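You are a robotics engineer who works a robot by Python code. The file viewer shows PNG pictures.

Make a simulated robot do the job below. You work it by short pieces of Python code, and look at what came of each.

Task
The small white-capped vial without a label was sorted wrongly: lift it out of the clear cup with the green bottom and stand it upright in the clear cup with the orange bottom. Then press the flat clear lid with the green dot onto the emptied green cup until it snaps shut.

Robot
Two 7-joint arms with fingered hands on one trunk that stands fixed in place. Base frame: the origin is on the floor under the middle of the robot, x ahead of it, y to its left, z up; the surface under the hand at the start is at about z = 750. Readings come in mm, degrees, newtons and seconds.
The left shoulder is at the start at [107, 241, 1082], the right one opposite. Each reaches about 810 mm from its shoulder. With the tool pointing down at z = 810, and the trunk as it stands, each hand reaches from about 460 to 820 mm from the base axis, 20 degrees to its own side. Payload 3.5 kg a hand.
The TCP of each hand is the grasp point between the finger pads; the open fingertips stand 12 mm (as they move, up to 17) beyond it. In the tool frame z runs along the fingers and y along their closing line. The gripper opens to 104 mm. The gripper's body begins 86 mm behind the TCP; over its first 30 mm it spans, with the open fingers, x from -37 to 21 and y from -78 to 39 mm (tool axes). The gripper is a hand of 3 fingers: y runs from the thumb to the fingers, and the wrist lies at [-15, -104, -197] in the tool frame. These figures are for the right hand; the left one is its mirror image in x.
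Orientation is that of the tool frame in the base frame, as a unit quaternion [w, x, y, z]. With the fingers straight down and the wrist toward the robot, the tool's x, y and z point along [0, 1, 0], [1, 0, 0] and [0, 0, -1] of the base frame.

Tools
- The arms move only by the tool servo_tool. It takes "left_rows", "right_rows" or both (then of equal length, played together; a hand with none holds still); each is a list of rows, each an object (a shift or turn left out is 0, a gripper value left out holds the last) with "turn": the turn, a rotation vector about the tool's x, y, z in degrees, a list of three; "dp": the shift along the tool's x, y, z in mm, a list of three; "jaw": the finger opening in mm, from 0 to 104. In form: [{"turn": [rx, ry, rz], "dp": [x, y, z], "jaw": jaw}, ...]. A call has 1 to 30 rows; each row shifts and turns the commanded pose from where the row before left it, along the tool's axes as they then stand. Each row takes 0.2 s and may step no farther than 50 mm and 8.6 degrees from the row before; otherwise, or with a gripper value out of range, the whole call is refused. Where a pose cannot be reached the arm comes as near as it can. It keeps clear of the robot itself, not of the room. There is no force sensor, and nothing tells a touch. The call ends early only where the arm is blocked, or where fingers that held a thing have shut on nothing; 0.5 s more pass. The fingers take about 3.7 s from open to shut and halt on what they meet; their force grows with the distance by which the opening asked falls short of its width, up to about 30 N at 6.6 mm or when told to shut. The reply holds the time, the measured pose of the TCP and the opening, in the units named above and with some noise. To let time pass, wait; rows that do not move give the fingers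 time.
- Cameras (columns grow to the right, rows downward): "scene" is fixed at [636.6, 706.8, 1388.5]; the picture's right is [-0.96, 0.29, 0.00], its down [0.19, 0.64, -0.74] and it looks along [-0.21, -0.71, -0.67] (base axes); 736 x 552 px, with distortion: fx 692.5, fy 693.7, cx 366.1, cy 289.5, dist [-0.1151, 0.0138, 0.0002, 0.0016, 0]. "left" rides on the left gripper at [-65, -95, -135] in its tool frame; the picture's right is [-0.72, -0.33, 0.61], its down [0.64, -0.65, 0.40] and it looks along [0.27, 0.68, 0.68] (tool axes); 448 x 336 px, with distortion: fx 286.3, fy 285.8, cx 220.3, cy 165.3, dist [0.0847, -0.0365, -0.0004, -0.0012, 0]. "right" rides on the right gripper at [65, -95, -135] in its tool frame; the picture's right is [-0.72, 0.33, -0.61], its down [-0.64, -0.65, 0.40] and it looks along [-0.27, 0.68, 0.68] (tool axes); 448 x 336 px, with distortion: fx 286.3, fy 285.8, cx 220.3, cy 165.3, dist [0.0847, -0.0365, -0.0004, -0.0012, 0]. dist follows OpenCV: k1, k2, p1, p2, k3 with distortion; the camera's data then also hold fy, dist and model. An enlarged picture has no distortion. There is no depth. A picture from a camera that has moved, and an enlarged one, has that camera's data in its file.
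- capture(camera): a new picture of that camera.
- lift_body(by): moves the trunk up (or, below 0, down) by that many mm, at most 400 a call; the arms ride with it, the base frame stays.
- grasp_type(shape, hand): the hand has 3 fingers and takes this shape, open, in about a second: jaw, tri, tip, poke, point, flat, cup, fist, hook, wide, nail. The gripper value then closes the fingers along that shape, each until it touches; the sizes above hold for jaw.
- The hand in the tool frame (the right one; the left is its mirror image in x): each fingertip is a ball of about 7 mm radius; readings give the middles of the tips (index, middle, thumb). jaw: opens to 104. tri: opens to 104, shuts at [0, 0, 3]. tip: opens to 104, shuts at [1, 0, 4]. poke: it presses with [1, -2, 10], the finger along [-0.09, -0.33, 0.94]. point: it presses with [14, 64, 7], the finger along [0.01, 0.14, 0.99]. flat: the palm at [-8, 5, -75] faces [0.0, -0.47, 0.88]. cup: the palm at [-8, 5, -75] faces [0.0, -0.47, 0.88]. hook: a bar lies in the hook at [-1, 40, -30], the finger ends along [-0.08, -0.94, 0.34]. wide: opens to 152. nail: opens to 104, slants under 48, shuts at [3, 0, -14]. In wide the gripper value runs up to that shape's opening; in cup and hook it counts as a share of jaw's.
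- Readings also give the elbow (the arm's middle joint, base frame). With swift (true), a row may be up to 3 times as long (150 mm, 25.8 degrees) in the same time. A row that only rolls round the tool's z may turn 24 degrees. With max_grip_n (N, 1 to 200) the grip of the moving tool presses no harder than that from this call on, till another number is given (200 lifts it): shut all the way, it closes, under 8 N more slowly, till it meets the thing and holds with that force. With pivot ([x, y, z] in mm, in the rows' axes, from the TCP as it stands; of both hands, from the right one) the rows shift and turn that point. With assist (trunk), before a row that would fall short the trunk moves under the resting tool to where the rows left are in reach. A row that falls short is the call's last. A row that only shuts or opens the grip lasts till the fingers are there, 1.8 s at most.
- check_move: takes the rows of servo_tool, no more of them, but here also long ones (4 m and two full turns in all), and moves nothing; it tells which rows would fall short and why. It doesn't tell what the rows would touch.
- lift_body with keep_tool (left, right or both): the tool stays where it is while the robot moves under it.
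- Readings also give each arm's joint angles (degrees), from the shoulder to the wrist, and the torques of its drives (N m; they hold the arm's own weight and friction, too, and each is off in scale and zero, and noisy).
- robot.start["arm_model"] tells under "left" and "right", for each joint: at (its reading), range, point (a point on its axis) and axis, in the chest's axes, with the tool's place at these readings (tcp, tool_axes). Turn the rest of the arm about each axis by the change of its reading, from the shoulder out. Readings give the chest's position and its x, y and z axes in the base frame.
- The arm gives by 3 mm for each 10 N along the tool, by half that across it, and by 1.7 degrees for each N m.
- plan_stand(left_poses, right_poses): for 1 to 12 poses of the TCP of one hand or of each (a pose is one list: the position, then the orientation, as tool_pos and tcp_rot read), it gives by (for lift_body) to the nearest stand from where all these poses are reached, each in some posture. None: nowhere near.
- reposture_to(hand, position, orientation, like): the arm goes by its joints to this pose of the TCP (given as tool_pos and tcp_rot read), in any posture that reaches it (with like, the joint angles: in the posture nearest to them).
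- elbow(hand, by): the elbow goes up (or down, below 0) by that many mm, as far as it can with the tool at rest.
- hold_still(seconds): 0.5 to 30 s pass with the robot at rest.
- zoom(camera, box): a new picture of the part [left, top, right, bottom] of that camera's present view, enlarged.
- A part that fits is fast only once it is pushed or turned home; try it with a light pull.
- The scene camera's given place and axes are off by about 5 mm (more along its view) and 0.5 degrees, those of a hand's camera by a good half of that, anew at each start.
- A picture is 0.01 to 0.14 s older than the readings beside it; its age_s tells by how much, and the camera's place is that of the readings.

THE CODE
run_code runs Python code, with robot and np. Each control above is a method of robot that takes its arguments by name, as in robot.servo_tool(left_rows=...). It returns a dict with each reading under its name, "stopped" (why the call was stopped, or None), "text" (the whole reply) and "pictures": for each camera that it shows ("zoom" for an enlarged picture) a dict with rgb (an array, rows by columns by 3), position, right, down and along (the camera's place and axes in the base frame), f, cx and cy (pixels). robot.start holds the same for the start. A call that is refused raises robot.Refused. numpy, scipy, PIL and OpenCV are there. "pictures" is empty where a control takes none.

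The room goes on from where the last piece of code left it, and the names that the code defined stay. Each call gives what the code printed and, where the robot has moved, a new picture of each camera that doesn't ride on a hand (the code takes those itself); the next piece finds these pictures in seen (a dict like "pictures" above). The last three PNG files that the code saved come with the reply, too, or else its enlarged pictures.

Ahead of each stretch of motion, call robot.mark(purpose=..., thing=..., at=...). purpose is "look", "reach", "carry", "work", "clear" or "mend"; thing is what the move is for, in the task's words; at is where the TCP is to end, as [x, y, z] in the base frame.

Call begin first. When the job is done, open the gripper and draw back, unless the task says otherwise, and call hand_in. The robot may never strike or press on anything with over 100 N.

Request:
begin()

```text
The code runs in /workdir/runs/start0.
time: 0.0
left_tool_pos: [421.6, 395.9, 1023.5]
left_tcp_rot: [0.0, 0.707, 0.707, 0.0]
left_width: 103.7
left_shape: jaw
left_fingertips: [[-6.5, 57.2, 2.9], [10.7, 59.0, 4.4], [0.4, -59.3, 2.4]]
left_joint angles: [20.0, 81.5, 32.1, 128.4, 84.8, -95.1, 33.7]
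left_joint torques: [4.18, 10.37, 4.5, -0.43, -0.31, 0.54, 0.0]
left_elbow: [133.1, 538.4, 1052.3]
right_tool_pos: [536.9, 29.4, 1028.9]
right_tcp_rot: [0.0, 0.707, 0.707, 0.001]
right_width: 103.6
right_shape: jaw
right_fingertips: [[6.2, 57.4, 3.5], [-10.6, 59.0, 4.1], [-0.1, -58.8, 2.3]]
right_joint angles: [127.8, 9.1, -89.8, 93.8, -103.1, 89.0, -95.2]
right_joint torques: [11.85, 0.68, 5.7, -3.05, -0.44, 0.08, -0.19]
right_elbow: [381.6, -259.2, 1203.5]
trunk travel left (down, up): [-180.0, 574.0]
chest position: [86.8, -0.1, 1086.2]
chest axes: [[0.9701, 0.0004, -0.2429], [-0.0004, 1.0, 0.0], [0.2429, 0.0001, 0.9701]]
at 0 s; pictures: scene
```

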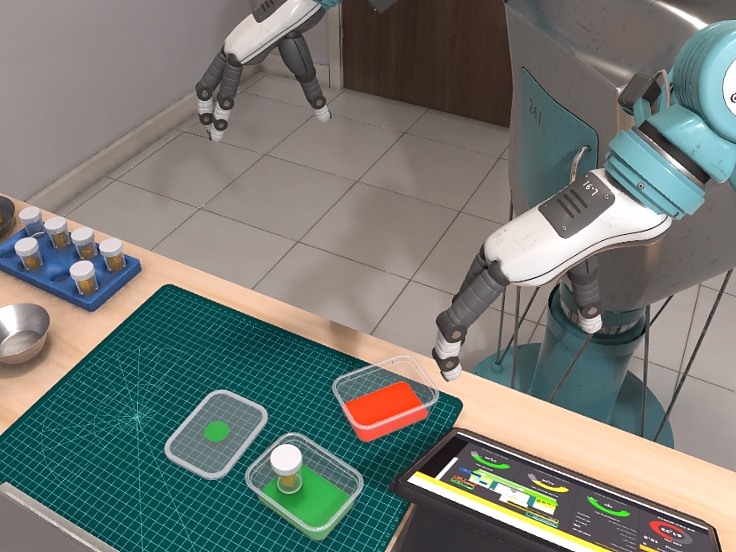

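```python
import json
from PIL import Image
print({k:(v if k not in('pictures',) else list(v.keys())) for k,v in robot.start.items() if k!='text'})
p=robot.start['pictures']['scene']
print({k:v for k,v in p.items() if k!='rgb'})
z=robot.zoom(camera='scene',box=[150,330,450,552])
print({k:v for k,v in z['pictures']['zoom'].items() if k!='rgb'}, z['pictures']['zoom']['rgb'].shape)
Image.fromarray(z['pictures']['zoom']['rgb']).save('z0.png')
cl=robot.capture(camera='left'); cr=robot.capture(camera='right')
Image.fromarray(cl['pictures']['left']['rgb']).save('l0.png')
Image.fromarray(cr['pictures']['right']['rgb']).save('r0.png')
print({k:v for k,v in cl['pictures']['left'].items() if k!='rgb'})
print({k:v for k,v in cr['pictures']['right'].items() if k!='rgb'})
```

```text
{'stopped': None, 'time': 0.0, 'left_tool_pos': [421.6, 395.9, 1023.5], 'left_tcp_rot': [0.0, 0.707, 0.707, 0.0], 'left_width': 103.7, 'left_shape': 'jaw', 'left_fingertips': [[-6.5, 57.2, 2.9], [10.7, 59.0, 4.4], [0.4, -59.3, 2.4]], 'left_joint angles': [20.0, 81.5, 32.1, 128.4, 84.8, -95.1, 33.7], 'left_joint torques': [4.18, 10.37, 4.5, -0.43, -0.31, 0.54, 0.0], 'left_elbow': [133.1, 538.4, 1052.3], 'right_tool_pos': [536.9, 29.4, 1028.9], 'right_tcp_rot': [0.0, 0.707, 0.707, 0.001], 'right_width': 103.6, 'right_shape': 'jaw', 'right_fingertips': [[6.2, 57.4, 3.5], [-10.6, 59.0, 4.1], [-0.1, -58.8, 2.3]], 'right_joint angles': [127.8, 9.1, -89.8, 93.8, -103.1, 89.0, -95.2], 'right_joint torques': [11.85, 0.68, 5.7, -3.05, -0.44, 0.08, -0.19], 'right_elbow': [381.6, -259.2, 1203.5], 'trunk travel left (down, up)': [-180.0, 574.0], 'chest position': [86.8, -0.1, 1086.2], 'chest axes': [[0.9701, 0.0004, -0.2429], [-0.0004, 1.0, 0.0], [0.2429, 0.0001, 0.9701]], 'pictures': ['scene', 'right', 'left'], 'arm_model':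 {'left': {'at': [20.01, 81.54, 32.13, 128.36, 84.78, -95.12, 33.69], 'range': [[-66.0, 170.0], [-23.0, 147.0], [-147.0, 147.0], [2.0, 144.0], [-164.0, 164.0], [-115.0, 115.0], [-172.0, 172.0]], 'point': [[20.0, 173.5, 0.0], [20.0, 240.5, 0.0], [24.6, 330.0, -12.5], [52.9, 541.1, -19.2], [105.2, 515.5, 54.1], [190.7, 411.0, 186.7], [233.5, 411.0, 152.2]], 'axis': [[0.0, -1.0, 0.0], [0.9396, 0.0, 0.3421], [-0.0504, -0.9891, 0.1383], [0.7863, -0.1247, -0.6052], [-0.4516, 0.5524, -0.7006], [-0.3484, -0.8321, -0.4315], [-0.7778, -0.0003, 0.6285]], 'slides': [False, False, False, False, False, False, False], 'tcp': [340.0, 395.9, 20.8], 'tool_axes': [[-0.0003, 1.0, 0.0001], [0.97, 0.0003, 0.2429], [0.2429, 0.0002, -0.97]]}, 'right': {'at': [127.85, 9.09, -89.82, 93.77, -103.13, 88.97, -95.22], 'range': [[-66.0, 170.0], [-23.0, 147.0], [-147.0, 147.0], [2.0, 144.0], [-164.0, 164.0], [-115.0, 115.0], [-172.0, 172.0]], 'point': [[20.0, -173.5, 0.0], [20.0, -240.5, 0.0], [90.6, -254.8, 54.8], [258.7, -259.8, 185.6], [287.6, -173.8, 208.4], [301.2, 14.7, 219.7], [343.9, 14.7, 185.1]], 'axis': [[0.0, -1.0, 0.0], [0.6136, 0.0, -0.7896], [0.7797, -0.1581, 0.6059], [-0.614, -0.0031, 0.7893], [0.0714, 0.9957, 0.0594], [-0.6261, 0.0911, -0.7744], [0.7776, -0.0001, -0.6288]], 'slides': [False, False, False, False, False, False, False], 'tcp': [450.3, 29.8, 53.7], 'tool_axes': [[0.0002, 1.0, 0.0001], [0.9701, -0.0002, 0.2426], [0.2426, 0.0, -0.9701]]}}}
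{'position': array([ 636.6,  706.8, 1388.5]), 'right': array([-0.958 ,  0.2868,  0.    ]), 'down': array([ 0.1929,  0.6443, -0.74  ]), 'along': array([-0.2122, -0.7089, -0.6726]), 'f': 692.5, 'cx': 366.1, 'cy': 289.5, 'fy': 693.7, 'dist': array([-0.1151,  0.0138,  0.0002,  0.0016,  0.    ]), 'model': 'radial', 'age_s': 0.113}
{'position': array([ 636.6,  706.8, 1388.5]), 'right': array([-0.958 ,  0.2868,  0.    ]), 'down': array([ 0.1929,  0.6443, -0.74  ]), 'along': array([-0.2122, -0.7089, -0.6726]), 'f': 1653.7, 'cx': 532.3, 'cy': -95.5, 'age_s': 0.113} (550, 736, 3)
{'position': array([ 328.2,  331.8, 1157.9]), 'right': array([-0.3251, -0.7196, -0.6136]), 'down': array([-0.6534,  0.6399, -0.4044]), 'along': array([ 0.6836,  0.2695, -0.6782]), 'f': 286.3, 'cx': 220.3, 'cy': 165.3, 'fy': 285.8, 'dist': array([ 0.0847, -0.0365, -0.0004, -0.0012,  0.    ]), 'model': 'radial', 'age_s': 0.106}
{'position': array([ 442.9,   94.3, 1164.7]), 'right': array([ 0.3282, -0.7185,  0.6132]), 'down': array([-0.6516, -0.6422, -0.4037]), 'along': array([ 0.6838, -0.2671, -0.679 ]), 'f': 286.3, 'cx': 220.3, 'cy': 165.3, 'fy': 285.8, 'dist': array([ 0.0847, -0.0365, -0.0004, -0.0012,  0.    ]), 'model': 'radial', 'age_s': 0.108}
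at 0 s; pictures: z0.png, l0.png, r0.png
```

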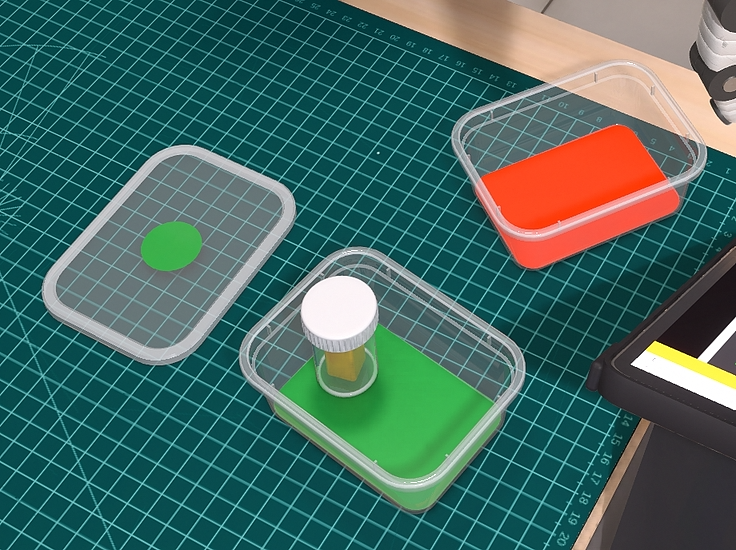

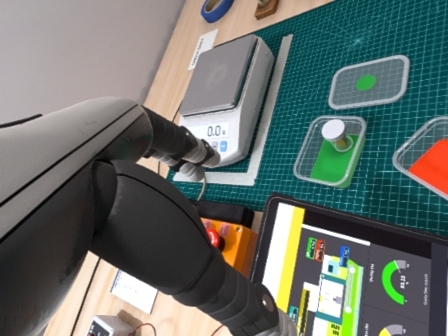

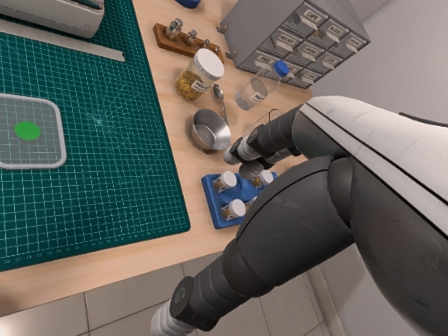

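```python
import cv2
from scipy.spatial.transform import Rotation as Rot
from scipy.optimize import least_squares
PIC={}
def zoom(name,cam,box):
    z=robot.zoom(camera=cam,box=box)['pictures']['zoom']
    PIC[name]=z
    Image.fromarray(z['rgb']).save(name+'.png')
    return z
def cap(name,cam):
    z=robot.capture(camera=cam)['pictures'][cam]
    PIC[name]=z
    Image.fromarray(z['rgb']).save(name+'.png')
    return z
def ray(p,uv):
    if isinstance(p,str): p=PIC[p]
    fx=p['f'];fy=p.get('fy',fx)
    if 'dist' in p:
        K=np.array([[fx,0,p['cx']],[0,fy,p['cy']],[0,0,1]])
        x,y=cv2.undistortPoints(np.array([[uv]],float),K,np.array(p['dist']))[0,0]
    else:
        x=(uv[0]-p['cx'])/fx;y=(uv[1]-p['cy'])/fy
    d=x*np.array(p['right'])+y*np.array(p['down'])+np.array(p['along'])
    return np.array(p['position'],float),d/np.linalg.norm(d)
def onz(p,uv,z):
    o,d=ray(p,uv); return o+d*(z-o[2])/d[2]
def proj(p,P):
    if isinstance(p,str): p=PIC[p]
    P=np.atleast_2d(P)-np.array(p['position'])
    M=np.linalg.inv(np.array([p['right'],p['down'],p['along']]).T)
    Q=P@M.T
    x=Q[:,0]/Q[:,2];y=Q[:,1]/Q[:,2]
    if 'dist' in p:
        k1,k2,p1,p2,k3=p['dist'];r2=x*x+y*y;s=1+k1*r2+k2*r2*r2+k3*r2**3
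        x,y=x*s+2*p1*x*y+p2*(r2+2*x*x),y*s+p1*(r2+2*y*y)+2*p2*x*y
    return np.c_[x*p['f']+p['cx'],y*p.get('fy',p['f'])+p['cy']]
def tri(*obs):
    A=np.zeros((3,3));b=np.zeros(3);R=[]
    for p,uv in obs:
        o,d=ray(p,uv);M=np.eye(3)-np.outer(d,d);A+=M;b+=M@o;R.append((o,M))
    X=np.linalg.solve(A,b)
    return X,[round(float(np.linalg.norm(M@(X-o))),1) for o,M in R]
np.set_printoptions(precision=2,suppress=True,linewidth=150)
zoom('s_green','scene',[235,425,375,545])
zoom('s_lid','scene',[155,380,280,488])
zoom('s_or','scene',[322,345,447,450])
```

```text
at 0 s; pictures: s_green.png, s_lid.png, s_or.png
```

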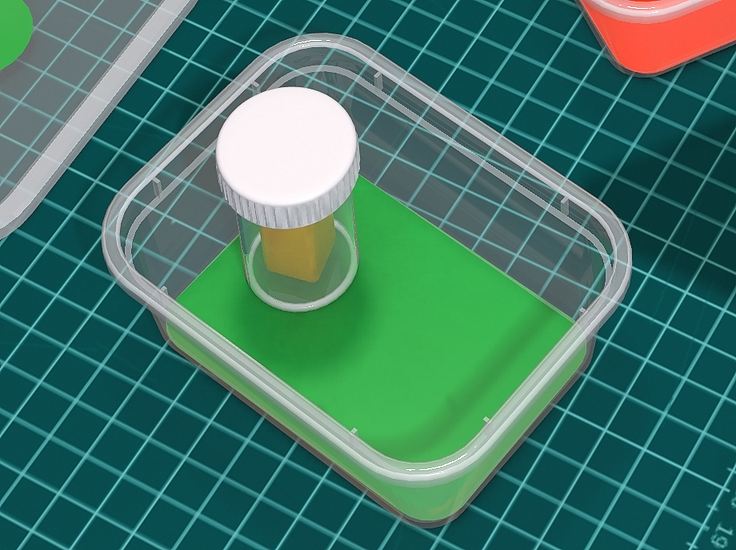

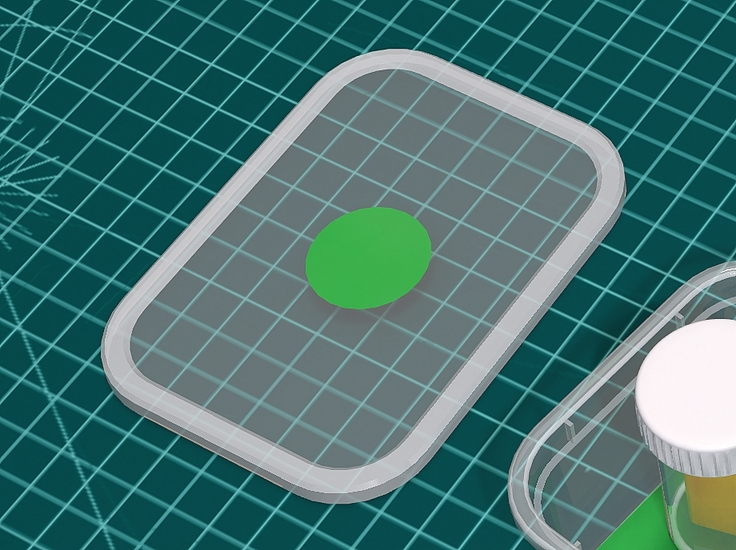

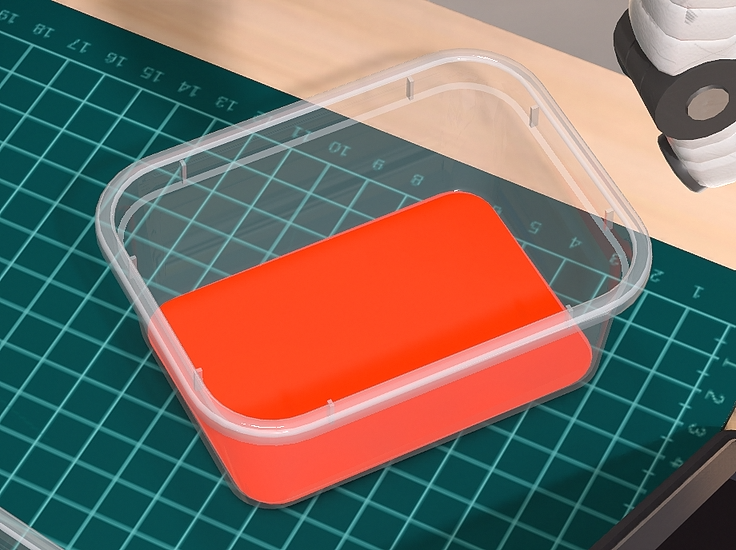

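```python
zoom('l_green','left',[280,105,385,195])
zoom('l_lid','left',[318,42,422,122])
zoom('r_lid','right',[0,85,110,180])
```

```text
at 0 s; pictures: l_green.png, l_lid.png, r_lid.png
```

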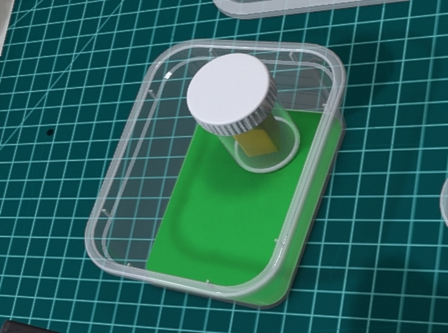

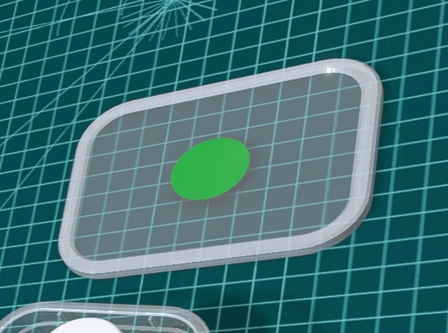

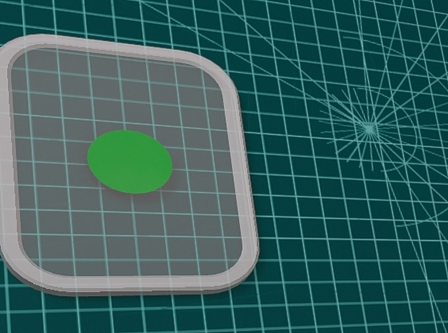

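```python
def greenc(name,near=None):
    im=PIC[name]['rgb'].astype(int)
    m=((im[...,1]-im[...,0]>55)&(im[...,1]-im[...,2]>45)).astype(np.uint8)
    cs,_=cv2.findContours(m,cv2.RETR_EXTERNAL,cv2.CHAIN_APPROX_NONE)
    cs=[c for c in cs if len(c)>40]
    es=[cv2.fitEllipse(c) for c in cs]
    if near is not None: es.sort(key=lambda e:np.hypot(e[0][0]-near[0],e[0][1]-near[1]))
    return es[0]
a=greenc('s_lid',(368,258));b=greenc('l_lid',(210,168));c=greenc('r_lid',(130,160))
print(a,b,c)
print(tri(('s_lid',a[0]),('l_lid',b[0]),('r_lid',c[0])))
print(tri(('l_lid',b[0]),('r_lid',c[0])))
print(tri(('s_lid',a[0]),('l_lid',b[0])))
print(tri(('s_lid',a[0]),('r_lid',c[0])))
print('cap',tri(('s_green',(287,146)),('l_green',(228,89))))
print('vbase',tri(('s_green',(301,263)),('l_green',(266,144))))
PIC['s0']=robot.start['pictures']['scene'];PIC['l0']=cl['pictures']['left'];PIC['r0']=cr['pictures']['right']
def ortho(name,z,x0,x1,y0,y1,s=2.0):
    # picture: up=+x, left=+y
    H=int((x1-x0)*s);W=int((y1-y0)*s)
    v,u=np.mgrid[0:H,0:W]
    P=np.c_[(x1-v/s).ravel(),(y1-u/s).ravel(),np.full(H*W,z)]
    uv=proj(name,P).reshape(H,W,2).astype(np.float32)
    return cv2.remap(PIC[name]['rgb'],uv[...,0],uv[...,1],cv2.INTER_CUBIC)
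Image.fromarray(np.hstack([ortho(n,752,330,800,-150,400,1.2) for n in ['s0','l0','r0']])).save('o.png')
```

```text
((367.93731689453125, 257.6463928222656), (97.6692123413086, 127.44798278808594), 71.44341278076172) ((209.7536163330078, 168.4990692138672), (54.2113151550293, 82.80469512939453), 63.45929718017578) ((129.31410217285156, 161.17633056640625), (60.69207000732422, 84.88456726074219), 103.49254608154297)
(array([665.3 , 206.02, 743.45]), [1.5, 2.6, 1.5])
(array([661.76, 205.39, 749.18]), [1.1, 1.1])
(array([666.25, 203.77, 740.36]), [1.5, 1.5])
(array([665.69, 207.62, 743.32]), [0.3, 0.3])
cap (array([599.75, 293.95, 788.51]), [1.2, 1.2])
vbase (array([600.22, 294.23, 740.09]), [1.1, 1.1])
at 0 s; pictures: o.png
```

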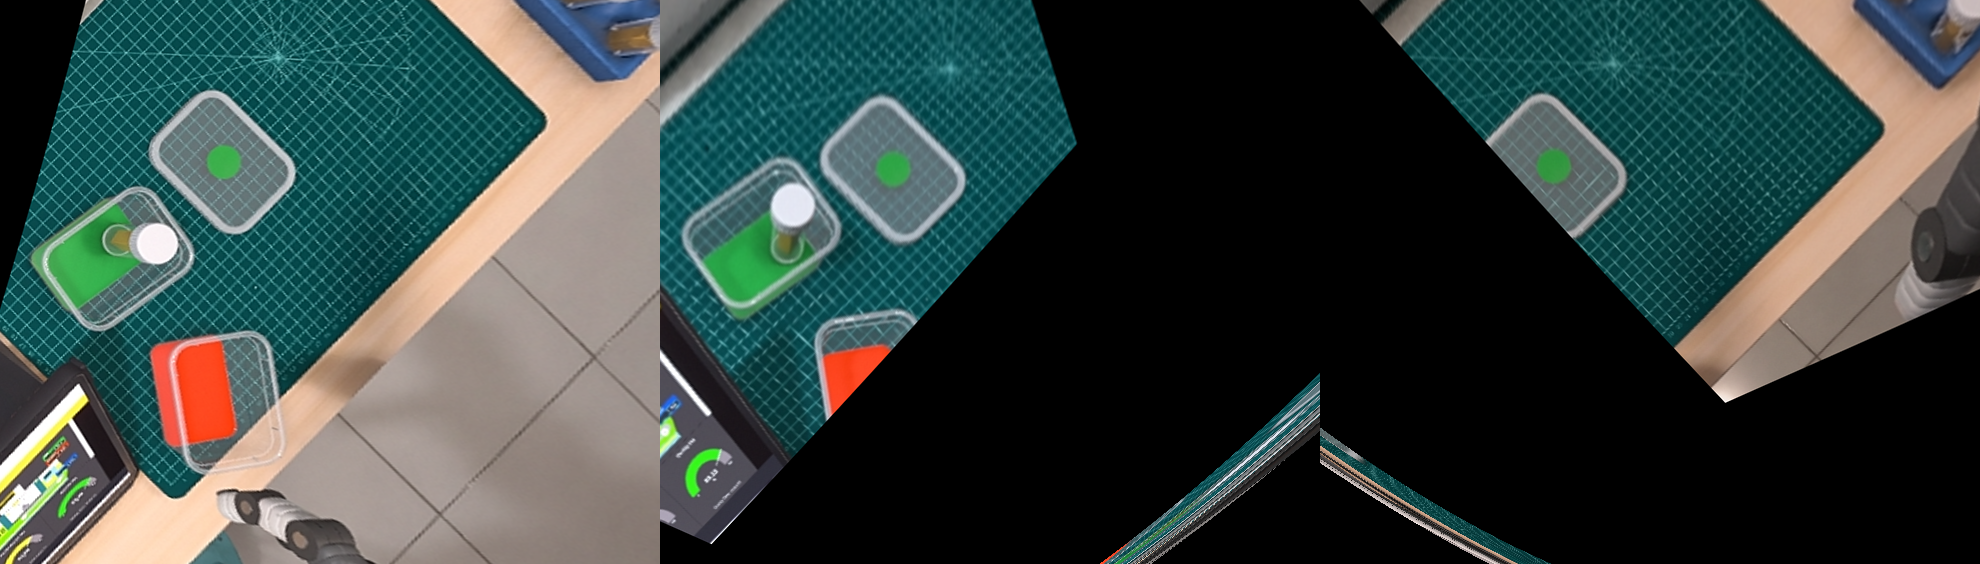

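```python
def zq(name,cam,box):
    PIC[name]=robot.zoom(camera=cam,box=box)['pictures']['zoom']; PIC[name]['cam']=cam
    return PIC[name]
for n in PIC: PIC[n]['cam']={'s':'scene','l':'left','r':'right'}[n[0]]
zq('sA','scene',[0,370,240,550]);zq('sB','scene',[70,275,310,455]);zq('sC','scene',[230,310,470,490]);zq('sD','scene',[190,372,430,552])
zq('lA','left',[290,0,448,118]);zq('lB','left',[250,100,400,212]);zq('lC','left',[320,110,448,230])
zq('rA','right',[0,50,160,170]);zq('rB','right',[0,150,190,285])
zs=738
O=[ortho(n,zs,620,820,60,260,3) for n in ['sA','lA','rA']]
Image.fromarray(np.hstack(O)).save('o.png')
```

```text
at 0 s; pictures: o.png
```

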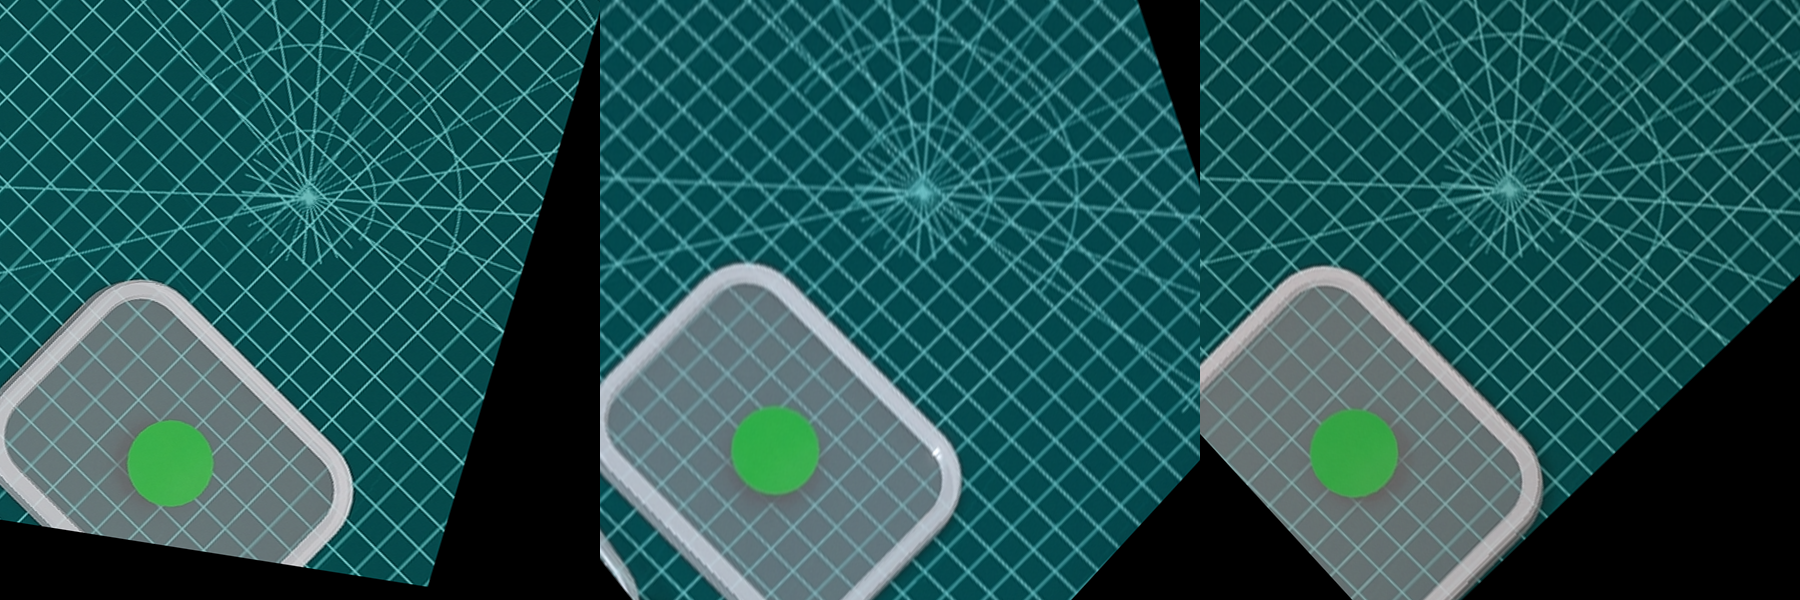

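```python
from scipy import ndimage as ndi
def crossings(name,z,ang,x0=380,x1=900,y0=-80,y1=420,s=3,thr=0.55):
    im=ortho(name,z,x0,x1,y0,y1,s).astype(np.float32)
    g=im[...,0]+im[...,1]
    r=12;v,u=np.mgrid[-r:r+1,-r:r+1]
    X=-v/s;Y=-u/s
    a=X*np.cos(ang)+Y*np.sin(ang);b=-X*np.sin(ang)+Y*np.cos(ang)
    T=np.maximum(np.exp(-a**2/(2*0.4**2)),np.exp(-b**2/(2*0.4**2))).astype(np.float32)
    R=cv2.matchTemplate(g,T,cv2.TM_CCOEFF_NORMED)
    R=np.pad(R,r)
    teal=((im[...,1]-im[...,0]>25)&(abs(im[...,1]-im[...,2])<28)).astype(np.float32)
    ok=ndi.uniform_filter(teal,2*r+1)>0.98
    mx=(R==ndi.maximum_filter(R,15))&(R>thr)&ok
    out=[]
    for v,u in zip(*np.nonzero(mx)):
        dv=0.5*(R[v-1,u]-R[v+1,u])/(R[v-1,u]-2*R[v,u]+R[v+1,u]);du=0.5*(R[v,u-1]-R[v,u+1])/(R[v,u-1]-2*R[v,u]+R[v,u+1])
        out.append([x1-(v+dv)/s,y1-(u+du)/s,z])
    return np.array(out)
CR={}
for n in ['sA','sB','sC','sD','lA','lB','lC','rA','rB']:
    CR[n]=crossings(n,738,np.radians(43.5)); print(n,len(CR[n]))
star={'s':np.array([820-197/3,260-309/3]),'l':np.array([820-191/3,260-(922-600)/3]),'r':np.array([820-189/3,260-(1509-1200)/3])}
for k in 'slr':
    P=CR[k+'A'][:,:2]
    from scipy.spatial import cKDTree
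    t=cKDTree(P);pr=np.array(list(t.query_pairs(12)))
    d=P[pr[:,0]]-P[pr[:,1]];an=np.degrees(np.arctan2(d[:,1],d[:,0]))%180
    for m in (an<90,an>=90): print(k,np.median(an[m]),np.median(np.linalg.norm(d[m],axis=1)))
    a=np.radians(np.median(an%90));Rm=np.array([[np.cos(a),np.sin(a)],[-np.sin(a),np.cos(a)]])
    Q=(P-star[k])@Rm.T;m=np.linalg.norm(Q,axis=1)<55
    print(np.angle(np.exp(2j*np.pi*Q[m]/10).mean(0))/2/np.pi*10)
```

```text
sA 1019
sB 1205
sC 640
sD 666
lA 716
lB 556
lC 435
rA 866
rB 843
s 45.26135660334806 10.149055161752546
s 135.483141714731 10.220246581554303
[ 3.43 -3.5 ]
l 44.86713266343411 10.332085957167514
l 135.0422673526449 10.329044576586833
[ 2.86 -3.53]
r 45.25326122276637 10.356050037501866
r 135.2603700064601 10.376950516641722
[ 3.27 -3.49]
at 0 s; pictures: none, as the robot has not moved
```

```python
def index_pts(P,st,pitch,ang=np.radians(45.1)):
    Rm=np.array([[np.cos(ang),np.sin(ang)],[-np.sin(ang),np.cos(ang)]])
    Q=((P-st)@Rm.T-np.array([3.2,-3.5]))/pitch
    d=np.linalg.norm(P-st,axis=1)
    for rad in [60,90,120,160,200,250,300,400,500]:
        I=np.round(Q);m=(d<rad)&(np.linalg.norm(Q-I,axis=1)<0.2)
        H,_=cv2.findHomography(P[m],I[m],0)
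        Q=cv2.perspectiveTransform(P[None],H)[0]
    I=np.round(Q);e=np.linalg.norm(Q-I,axis=1);m=e<0.08
    return I,m,e
OBS=[]
for k,pt in zip('slr',[10.18,10.33,10.36]):
    ns=[n for n in CR if n[0]==k]
    P=np.vstack([CR[n] for n in ns]);lab=np.concatenate([[n]*len(CR[n]) for n in ns])
    I,m,e=index_pts(P[:,:2].copy(),star[k],pt);print(k,m.sum(),len(m),np.median(e))
    for n in ns:
        mm=m&(lab==n);OBS.append((n,I[mm],proj(n,P[mm])))
def corr(p,c):
    if isinstance(p,str): p=PIC[p]
    q=dict(p);M=np.array([p['right'],p['down'],p['along']]).T
    U,_,Vt=np.linalg.svd(M);M=U@Vt
    M2=M@Rot.from_rotvec(np.radians(c[3:6])).as_matrix()
    q['position']=np.array(p['position'])+M@c[:3];q['right'],q['down'],q['along']=M2.T
    return q
def matP(I,m):
    a=np.radians(m[3]);return np.c_[m[0]+m[4]*I[:,0]*np.cos(a)-m[5]*I[:,1]*np.sin(a),m[1]+m[4]*I[:,0]*np.sin(a)+m[5]*I[:,1]*np.cos(a),np.full(len(I),m[2])]
SIG={'scene':np.array([3,3,6,.3,.3,.3]),'left':np.array([1.8,1.8,3,.18,.18,.18]),'right':np.array([1.8,1.8,3,.18,.18,.18])}
def res(x,fix):
    m=x[:6];C=dict(zip(['scene','left','right'],x[6:].reshape(3,6)));r=[]
    for n,I,uv in OBS:
        r.append(((proj(corr(n,C[PIC[n]['cam']]),matP(I,m))-uv)/2.0).ravel())
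    for k in C: r.append(C[k]/SIG[k])
    if fix: r.append((m[4:6]-10)/0.001)
    return np.concatenate(r)
for fix in (0,1):
    s=least_squares(res,np.r_[755,157,745,45,10.2,10.2,np.zeros(18)],args=(fix,))
    cov=np.linalg.inv(s.jac.T@s.jac)
    print(s.cost,s.x[:6],np.round(s.x[4:6],4),np.sqrt(np.diag(cov))[:6]);print(s.x[6:].reshape(3,6))
```

```text
s 1447 3530 0.4788843029033534
l 840 1707 0.4445590255496908
r 714 1709 0.477187040555138
20.3055158011106 [755.07 155.4  745.18  45.23  10.15  10.15] [10.15 10.15] [2.85 1.58 3.23 0.11 0.07 0.07]
[[ 0.16 -1.83 -0.5   0.29  0.18  0.11]
 [-0.94  0.12  1.44 -0.02  0.16 -0.26]
 [-0.19  0.88  0.91 -0.05 -0.1   0.03]]
22.532092944448515 [749.97 156.79 751.17  45.21  10.    10.  ] [10. 10.] [1.49 1.4  1.52 0.11 0.   0.  ]
[[ 1.36 -4.18  6.93  0.3   0.19  0.11]
 [-0.58 -1.24  1.83 -0.01  0.17 -0.25]
 [-1.92 -0.13 -0.07 -0.06 -0.12  0.05]]
at 0 s; pictures: none, as the robot has not moved
```

```python
def res(x,fix):
    m=x[:6];C=dict(zip(['scene','left','right'],x[6:].reshape(3,6)));r=[]
    for n,I,uv in OBS:
        r.append(((proj(corr(n,C[PIC[n]['cam']]),matP(I,m))-uv)/1.0).ravel())
    for k in C: r.append(C[k]/SIG[k])
    if fix: r.append((m[4:6]-10)/fix)
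    return np.concatenate(r)
s=least_squares(res,np.r_[755,157,745,45,10.2,10.2,np.zeros(18)],args=(0.001,))
MAT=s.x[:6];CC=dict(zip(['scene','left','right'],s.x[6:].reshape(3,6)))
def C(n): return corr(n,CC[PIC[n]['cam']])
print(MAT)
a=greenc('s_lid',(368,258));b=greenc('l_lid',(210,168));c=greenc('r_lid',(130,160))
print('dot',tri((C('s_lid'),a[0]),(C('l_lid'),b[0]),(C('r_lid'),c[0])))
print('cap',tri((C('s_green'),(287,146)),(C('l_green'),(228,89))))
print('vbase',tri((C('s_green'),(301,263)),(C('l_green'),(266,144))))
def ortho(name,z,x0,x1,y0,y1,s=2.0):
    p=PIC[name] if isinstance(name,str) else name
    H=int((x1-x0)*s);W=int((y1-y0)*s)
    v,u=np.mgrid[0:H,0:W]
    P=np.c_[(x1-v/s).ravel(),(y1-u/s).ravel(),np.full(H*W,z)]
    uv=proj(p,P).reshape(H,W,2).astype(np.float32)
    return cv2.remap(p['rgb'],uv[...,0],uv[...,1],cv2.INTER_CUBIC)
Image.fromarray(np.hstack([ortho(C(n),790,520,660,235,375,5) for n in ['s_green','l_green']])).save('o.png')
zoom('s_f','scene',[410,290,510,390]);zoom('s_fr','scene',[180,30,345,150])
```

```text
[749.96 156.74 751.13  45.22  10.    10.  ]
dot (array([657.9 , 205.9 , 754.98]), [0.1, 0.2, 0.2])
cap (array([593.44, 293.26, 800.66]), [0.1, 0.1])
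vbase (array([593.86, 293.39, 753.61]), [0.2, 0.2])
at 0 s; pictures: o.png, s_f.png, s_fr.png
```

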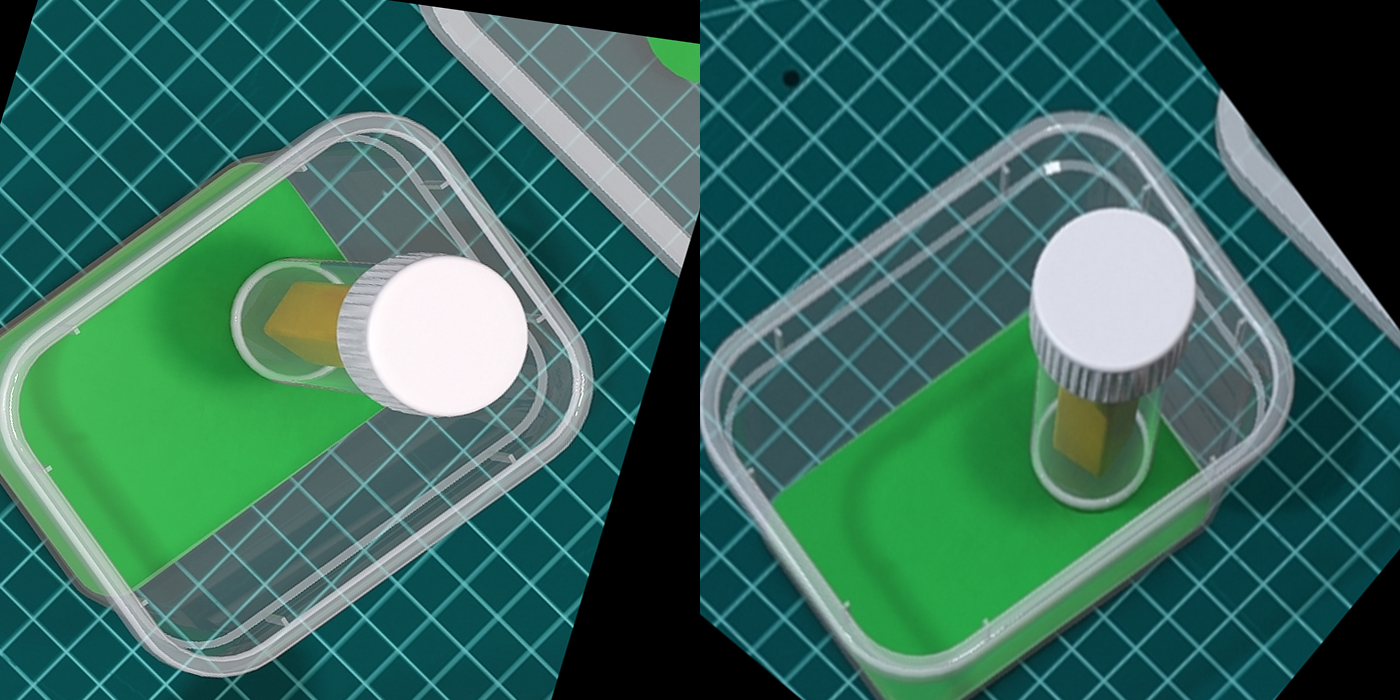

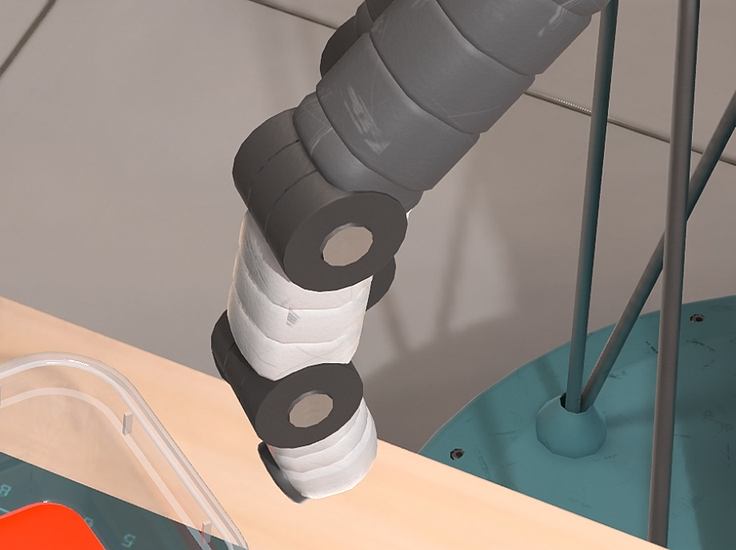

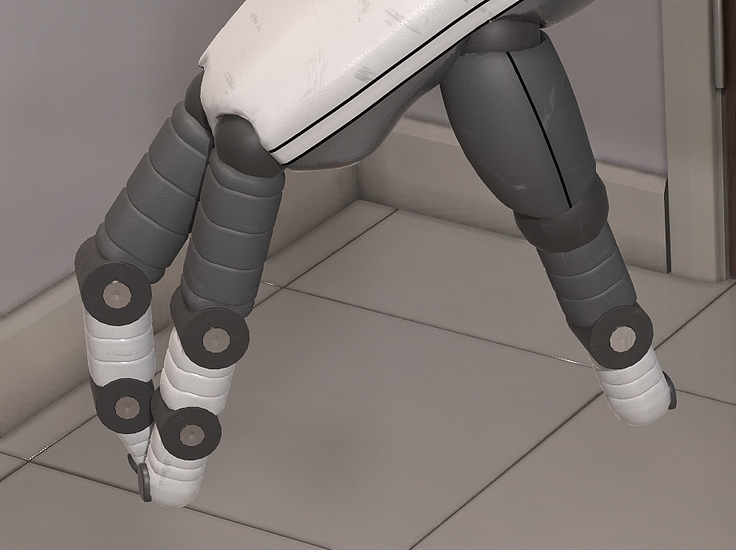

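```python
def rrect(cx,cy,ang,a,b,r,z,n=240):
    # a: half length, b: half width
    pts=[];nr=[]
    seg=[]
    for k,(sx,sy) in enumerate([(1,1),(-1,1),(-1,-1),(1,-1)]):
        for t in np.linspace(0,np.pi/2,14,endpoint=False)+k*np.pi/2:
            pts.append([sx*(a-r)+r*np.cos(t),sy*(b-r)+r*np.sin(t)]);nr.append([np.cos(t),np.sin(t)])
        t=(k+1)*np.pi/2;nx,ny=np.cos(t),np.sin(t)
        s2=[(-1,1),(-1,-1),(1,-1),(1,1)][k]
        p0=np.array([sx*(a-r)+r*nx,sy*(b-r)+r*ny]);p1=np.array([s2[0]*(a-r)+r*nx,s2[1]*(b-r)+r*ny])
        for u in np.linspace(0,1,30 if k%2==0 else 20,endpoint=False):
            pts.append(p0+(p1-p0)*u);nr.append([nx,ny])
    an=np.radians(ang);R=np.array([[np.cos(an),-np.sin(an)],[np.sin(an),np.cos(an)]])
    P=np.array(pts)@R.T+[cx,cy];N=np.array(nr)@R.T
    return np.c_[P,np.full(len(P),z)],np.c_[N,np.zeros(len(P))]
def orthoR(p,z,cx,cy,ang,ha,hb,s=6):
    H=int(2*hb*s);W=int(2*ha*s);v,u=np.mgrid[0:H,0:W]
    A=(u/s-ha).ravel();B=(hb-v/s).ravel();an=np.radians(ang)
    P=np.c_[cx+A*np.cos(an)-B*np.sin(an),cy+A*np.sin(an)+B*np.cos(an),np.full(H*W,z)]
    uv=proj(p,P).reshape(H,W,2).astype(np.float32)
    return cv2.remap(p['rgb'],uv[...,0],uv[...,1],cv2.INTER_CUBIC)
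ims=[orthoR(C(n),755,657.9,205.9,45,62,50,6) for n in ['s_lid','l_lid','r_lid']]
Image.fromarray(np.vstack([np.hstack(ims[:2]),np.hstack([ims[2],ims[2]*0])])).save('o.png')
zoom('s_lc','scene',[185,450,245,495]); PIC['s_lc']['cam']='scene'
zoom('s_cc','scene',[290,500,350,545]); PIC['s_cc']['cam']='scene'
```

```text
at 0 s; pictures: o.png, s_lc.png, s_cc.png
```

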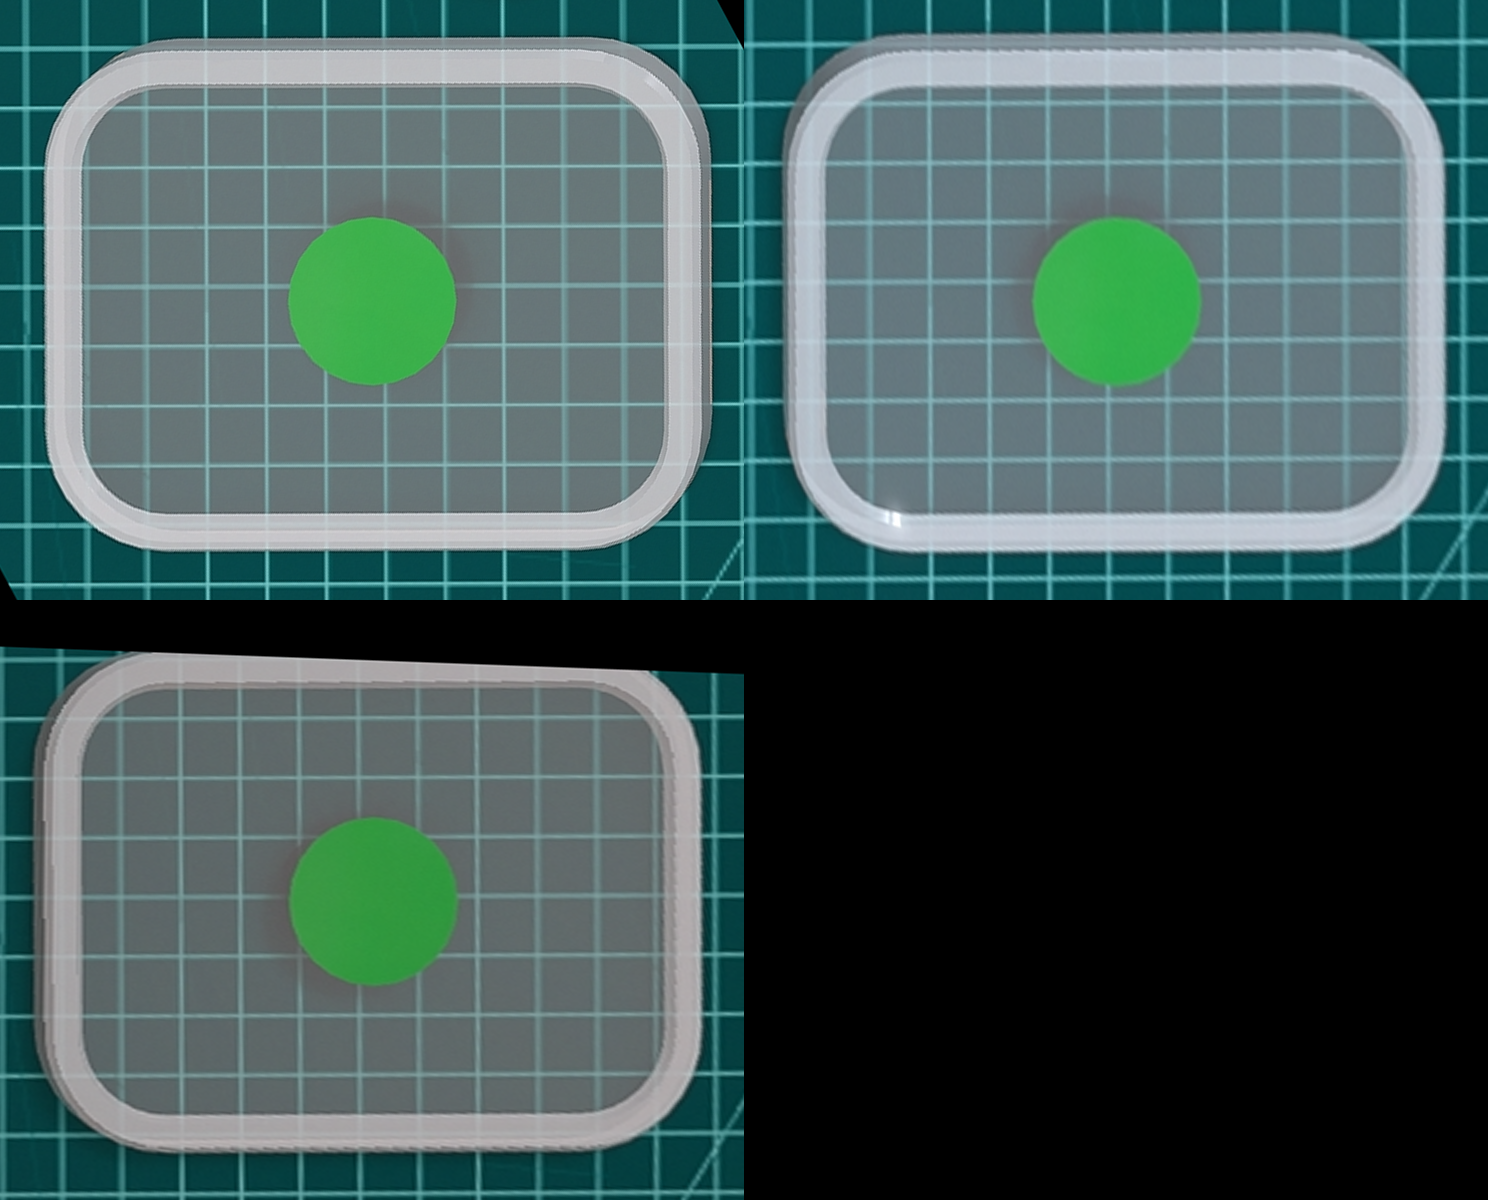

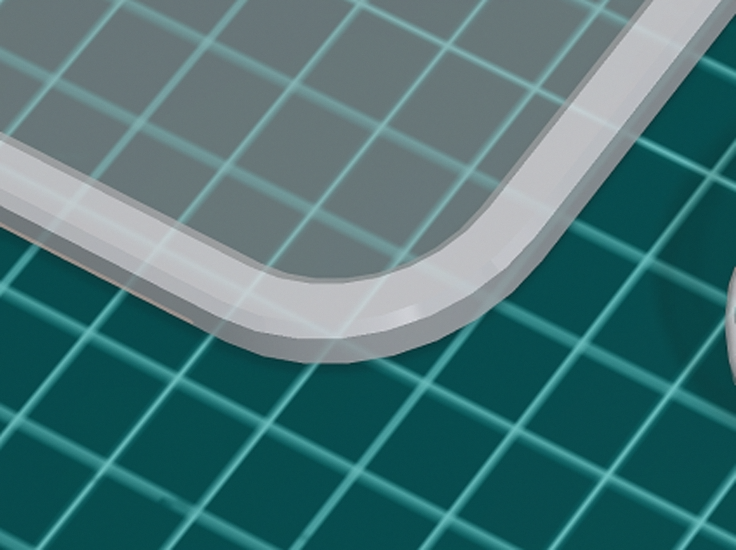

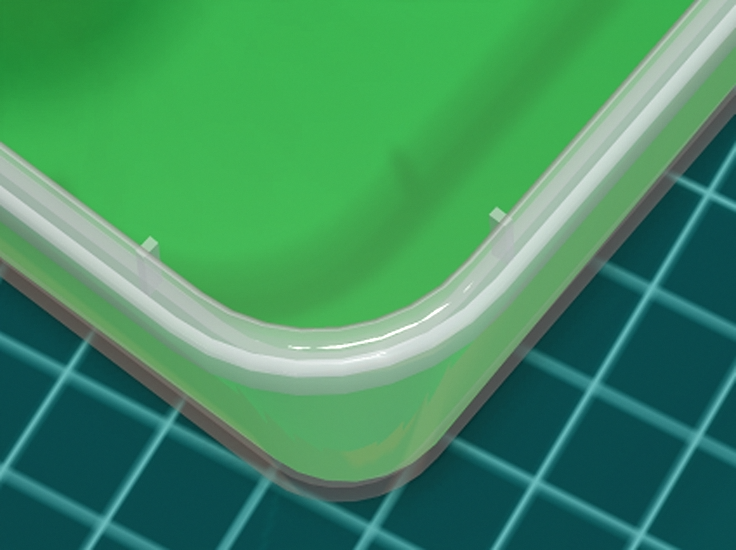

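```python
zq('l_or','left',[380,105,448,215])
ims=[orthoR(C(n),790,581.2,316,-55,62,50,6) for n in ['s_green','l_green']]
print(onz(C('s_or'),(373,245),790))
oc=onz(C('s_or'),(373,243),790)
ims2=[orthoR(C(n),790,oc[0],oc[1],8,62,50,6) for n in ['s_or','l_or']]
Image.fromarray(np.vstack([np.hstack(ims),np.hstack(ims2)])).save('o.png')
zoom('s_tab','scene',[370,400,736,552]);PIC['s_tab']['cam']='scene'
zoom('l_tab','left',[200,150,448,336]);PIC['l_tab']['cam']='left'
```

```text
[468.48 233.38 790.  ]
at 0 s; pictures: o.png, s_tab.png, l_tab.png
```

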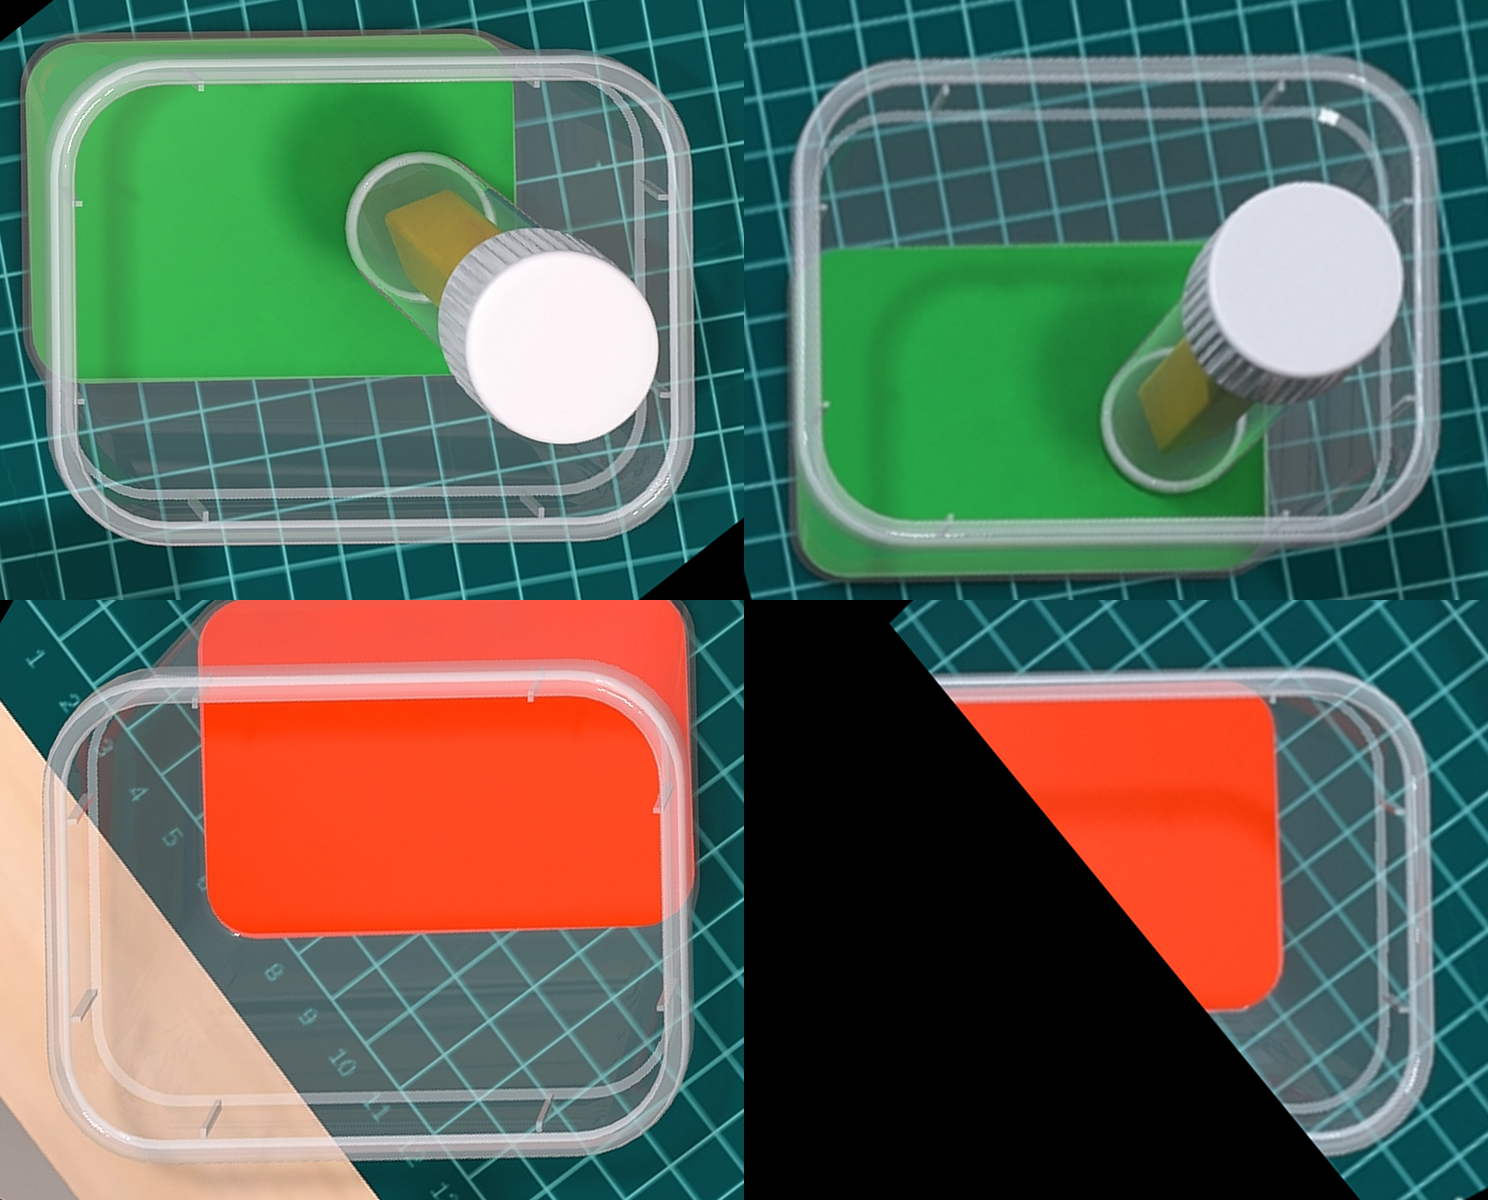

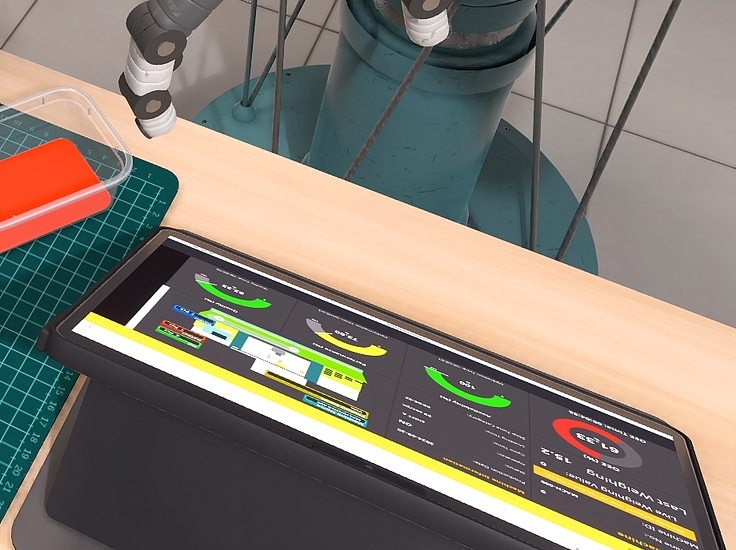

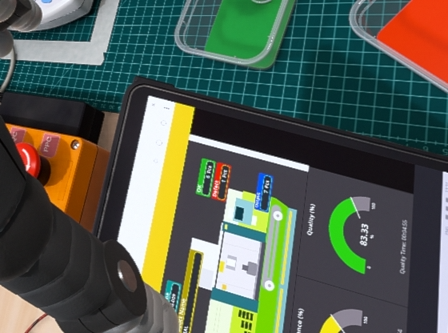

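```python
print('tab corner',tri((C('s_tab'),(47,332)),(C('l_tab'),(133,83))))
print('tab white corner',tri((C('s_tab'),(72,331)),(C('l_tab'),(149,96))))
print('gauge',tri((C('s_tab'),(232,287)),(C('l_tab'),(366,235))))
print('low corner',onz(C('s_tab'),(163,228),765), 'far top',onz(C('s_tab'),(560,535),895))
def o2w(u,v,cx,cy,ang,z,ha=62,hb=50,s=6):
    A=u/s-ha;B=hb-v/s;an=np.radians(ang);return np.array([cx+A*np.cos(an)-B*np.sin(an),cy+A*np.sin(an)+B*np.cos(an),z])
rs=[(201,88),(537,85),(664,197),(665,395),(541,513),(206,517),(80,402),(79,204)]
rl=[(946,88),(1282,85),(1409,202),(1410,399),(1286,513),(950,517),(826,404),(824,207)]
RIB=[]
for a,b in zip(rs,rl):
    ua=proj(C('s_green'),o2w(*a,581.2,316,-55,790))[0];ub=proj(C('l_green'),o2w(b[0]-744,b[1],581.2,316,-55,790))[0]
    X,e=tri((C('s_green'),ua),(C('l_green'),ub));RIB.append((ua,ub));print(X,e)
print(np.mean([tri((C('s_green'),a),(C('l_green'),b))[0] for a,b in RIB],0))
def Rq(q): return Rot.from_quat([q[1],q[2],q[3],q[0]])
def qR(R): x=R.as_quat(); return [float(x[3]),float(x[0]),float(x[1]),float(x[2])]
R0=Rot.from_matrix(np.array([[0,1,0],[1,0,0],[0,0,-1]]).T)
def Ry(yaw,pitch=0): return Rot.from_euler('z',yaw,degrees=True)*R0*Rot.from_euler('x',pitch,degrees=True)
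for P,y in [([593,293,800],35),([593,293,800],0),([468,233,800],0),([468,233,800],-40),([658,206,762],-45),([581,316,800],35)]:
    r=robot.plan_stand(left_poses=[P+qR(Ry(y))]);print(P,y,r['text'])
```

```text
tab corner (array([516.2 , 400.37, 881.89]), [1.0, 1.0])
tab white corner (array([504.66, 398.27, 875.4 ]), [0.1, 0.1])
gauge (array([396.12, 352.52, 797.97]), [0.4, 0.4])
low corner [404.42 284.75 765.  ] far top [363.42 545.46 895.  ]
[593.84 359.53 789.98] [0.1, 0.1]
[626.36 313.94 789.99] [0.1, 0.1]
[623.2  285.32 789.15] [0.1, 0.1]
[596.23 266.33 789.3 ] [0.1, 0.1]
[568.31 272.49 790.  ] [0.1, 0.1]
[535.71 317.92 790.  ] [0.0, 0.0]
[539.38 345.76 789.62] [0.1, 0.1]
[566.27 364.84 789.48] [0.1, 0.1]
[581.16 315.77 789.69]
[593, 293, 800] 35 by: 0.0
[593, 293, 800] 0 by: 0.0
[468, 233, 800] 0 by: 0.0
[468, 233, 800] -40 by: 0.0
[658, 206, 762] -45 by: -100.0
[581, 316, 800] 35 by: 0.0
at 0 s; pictures: scene
```

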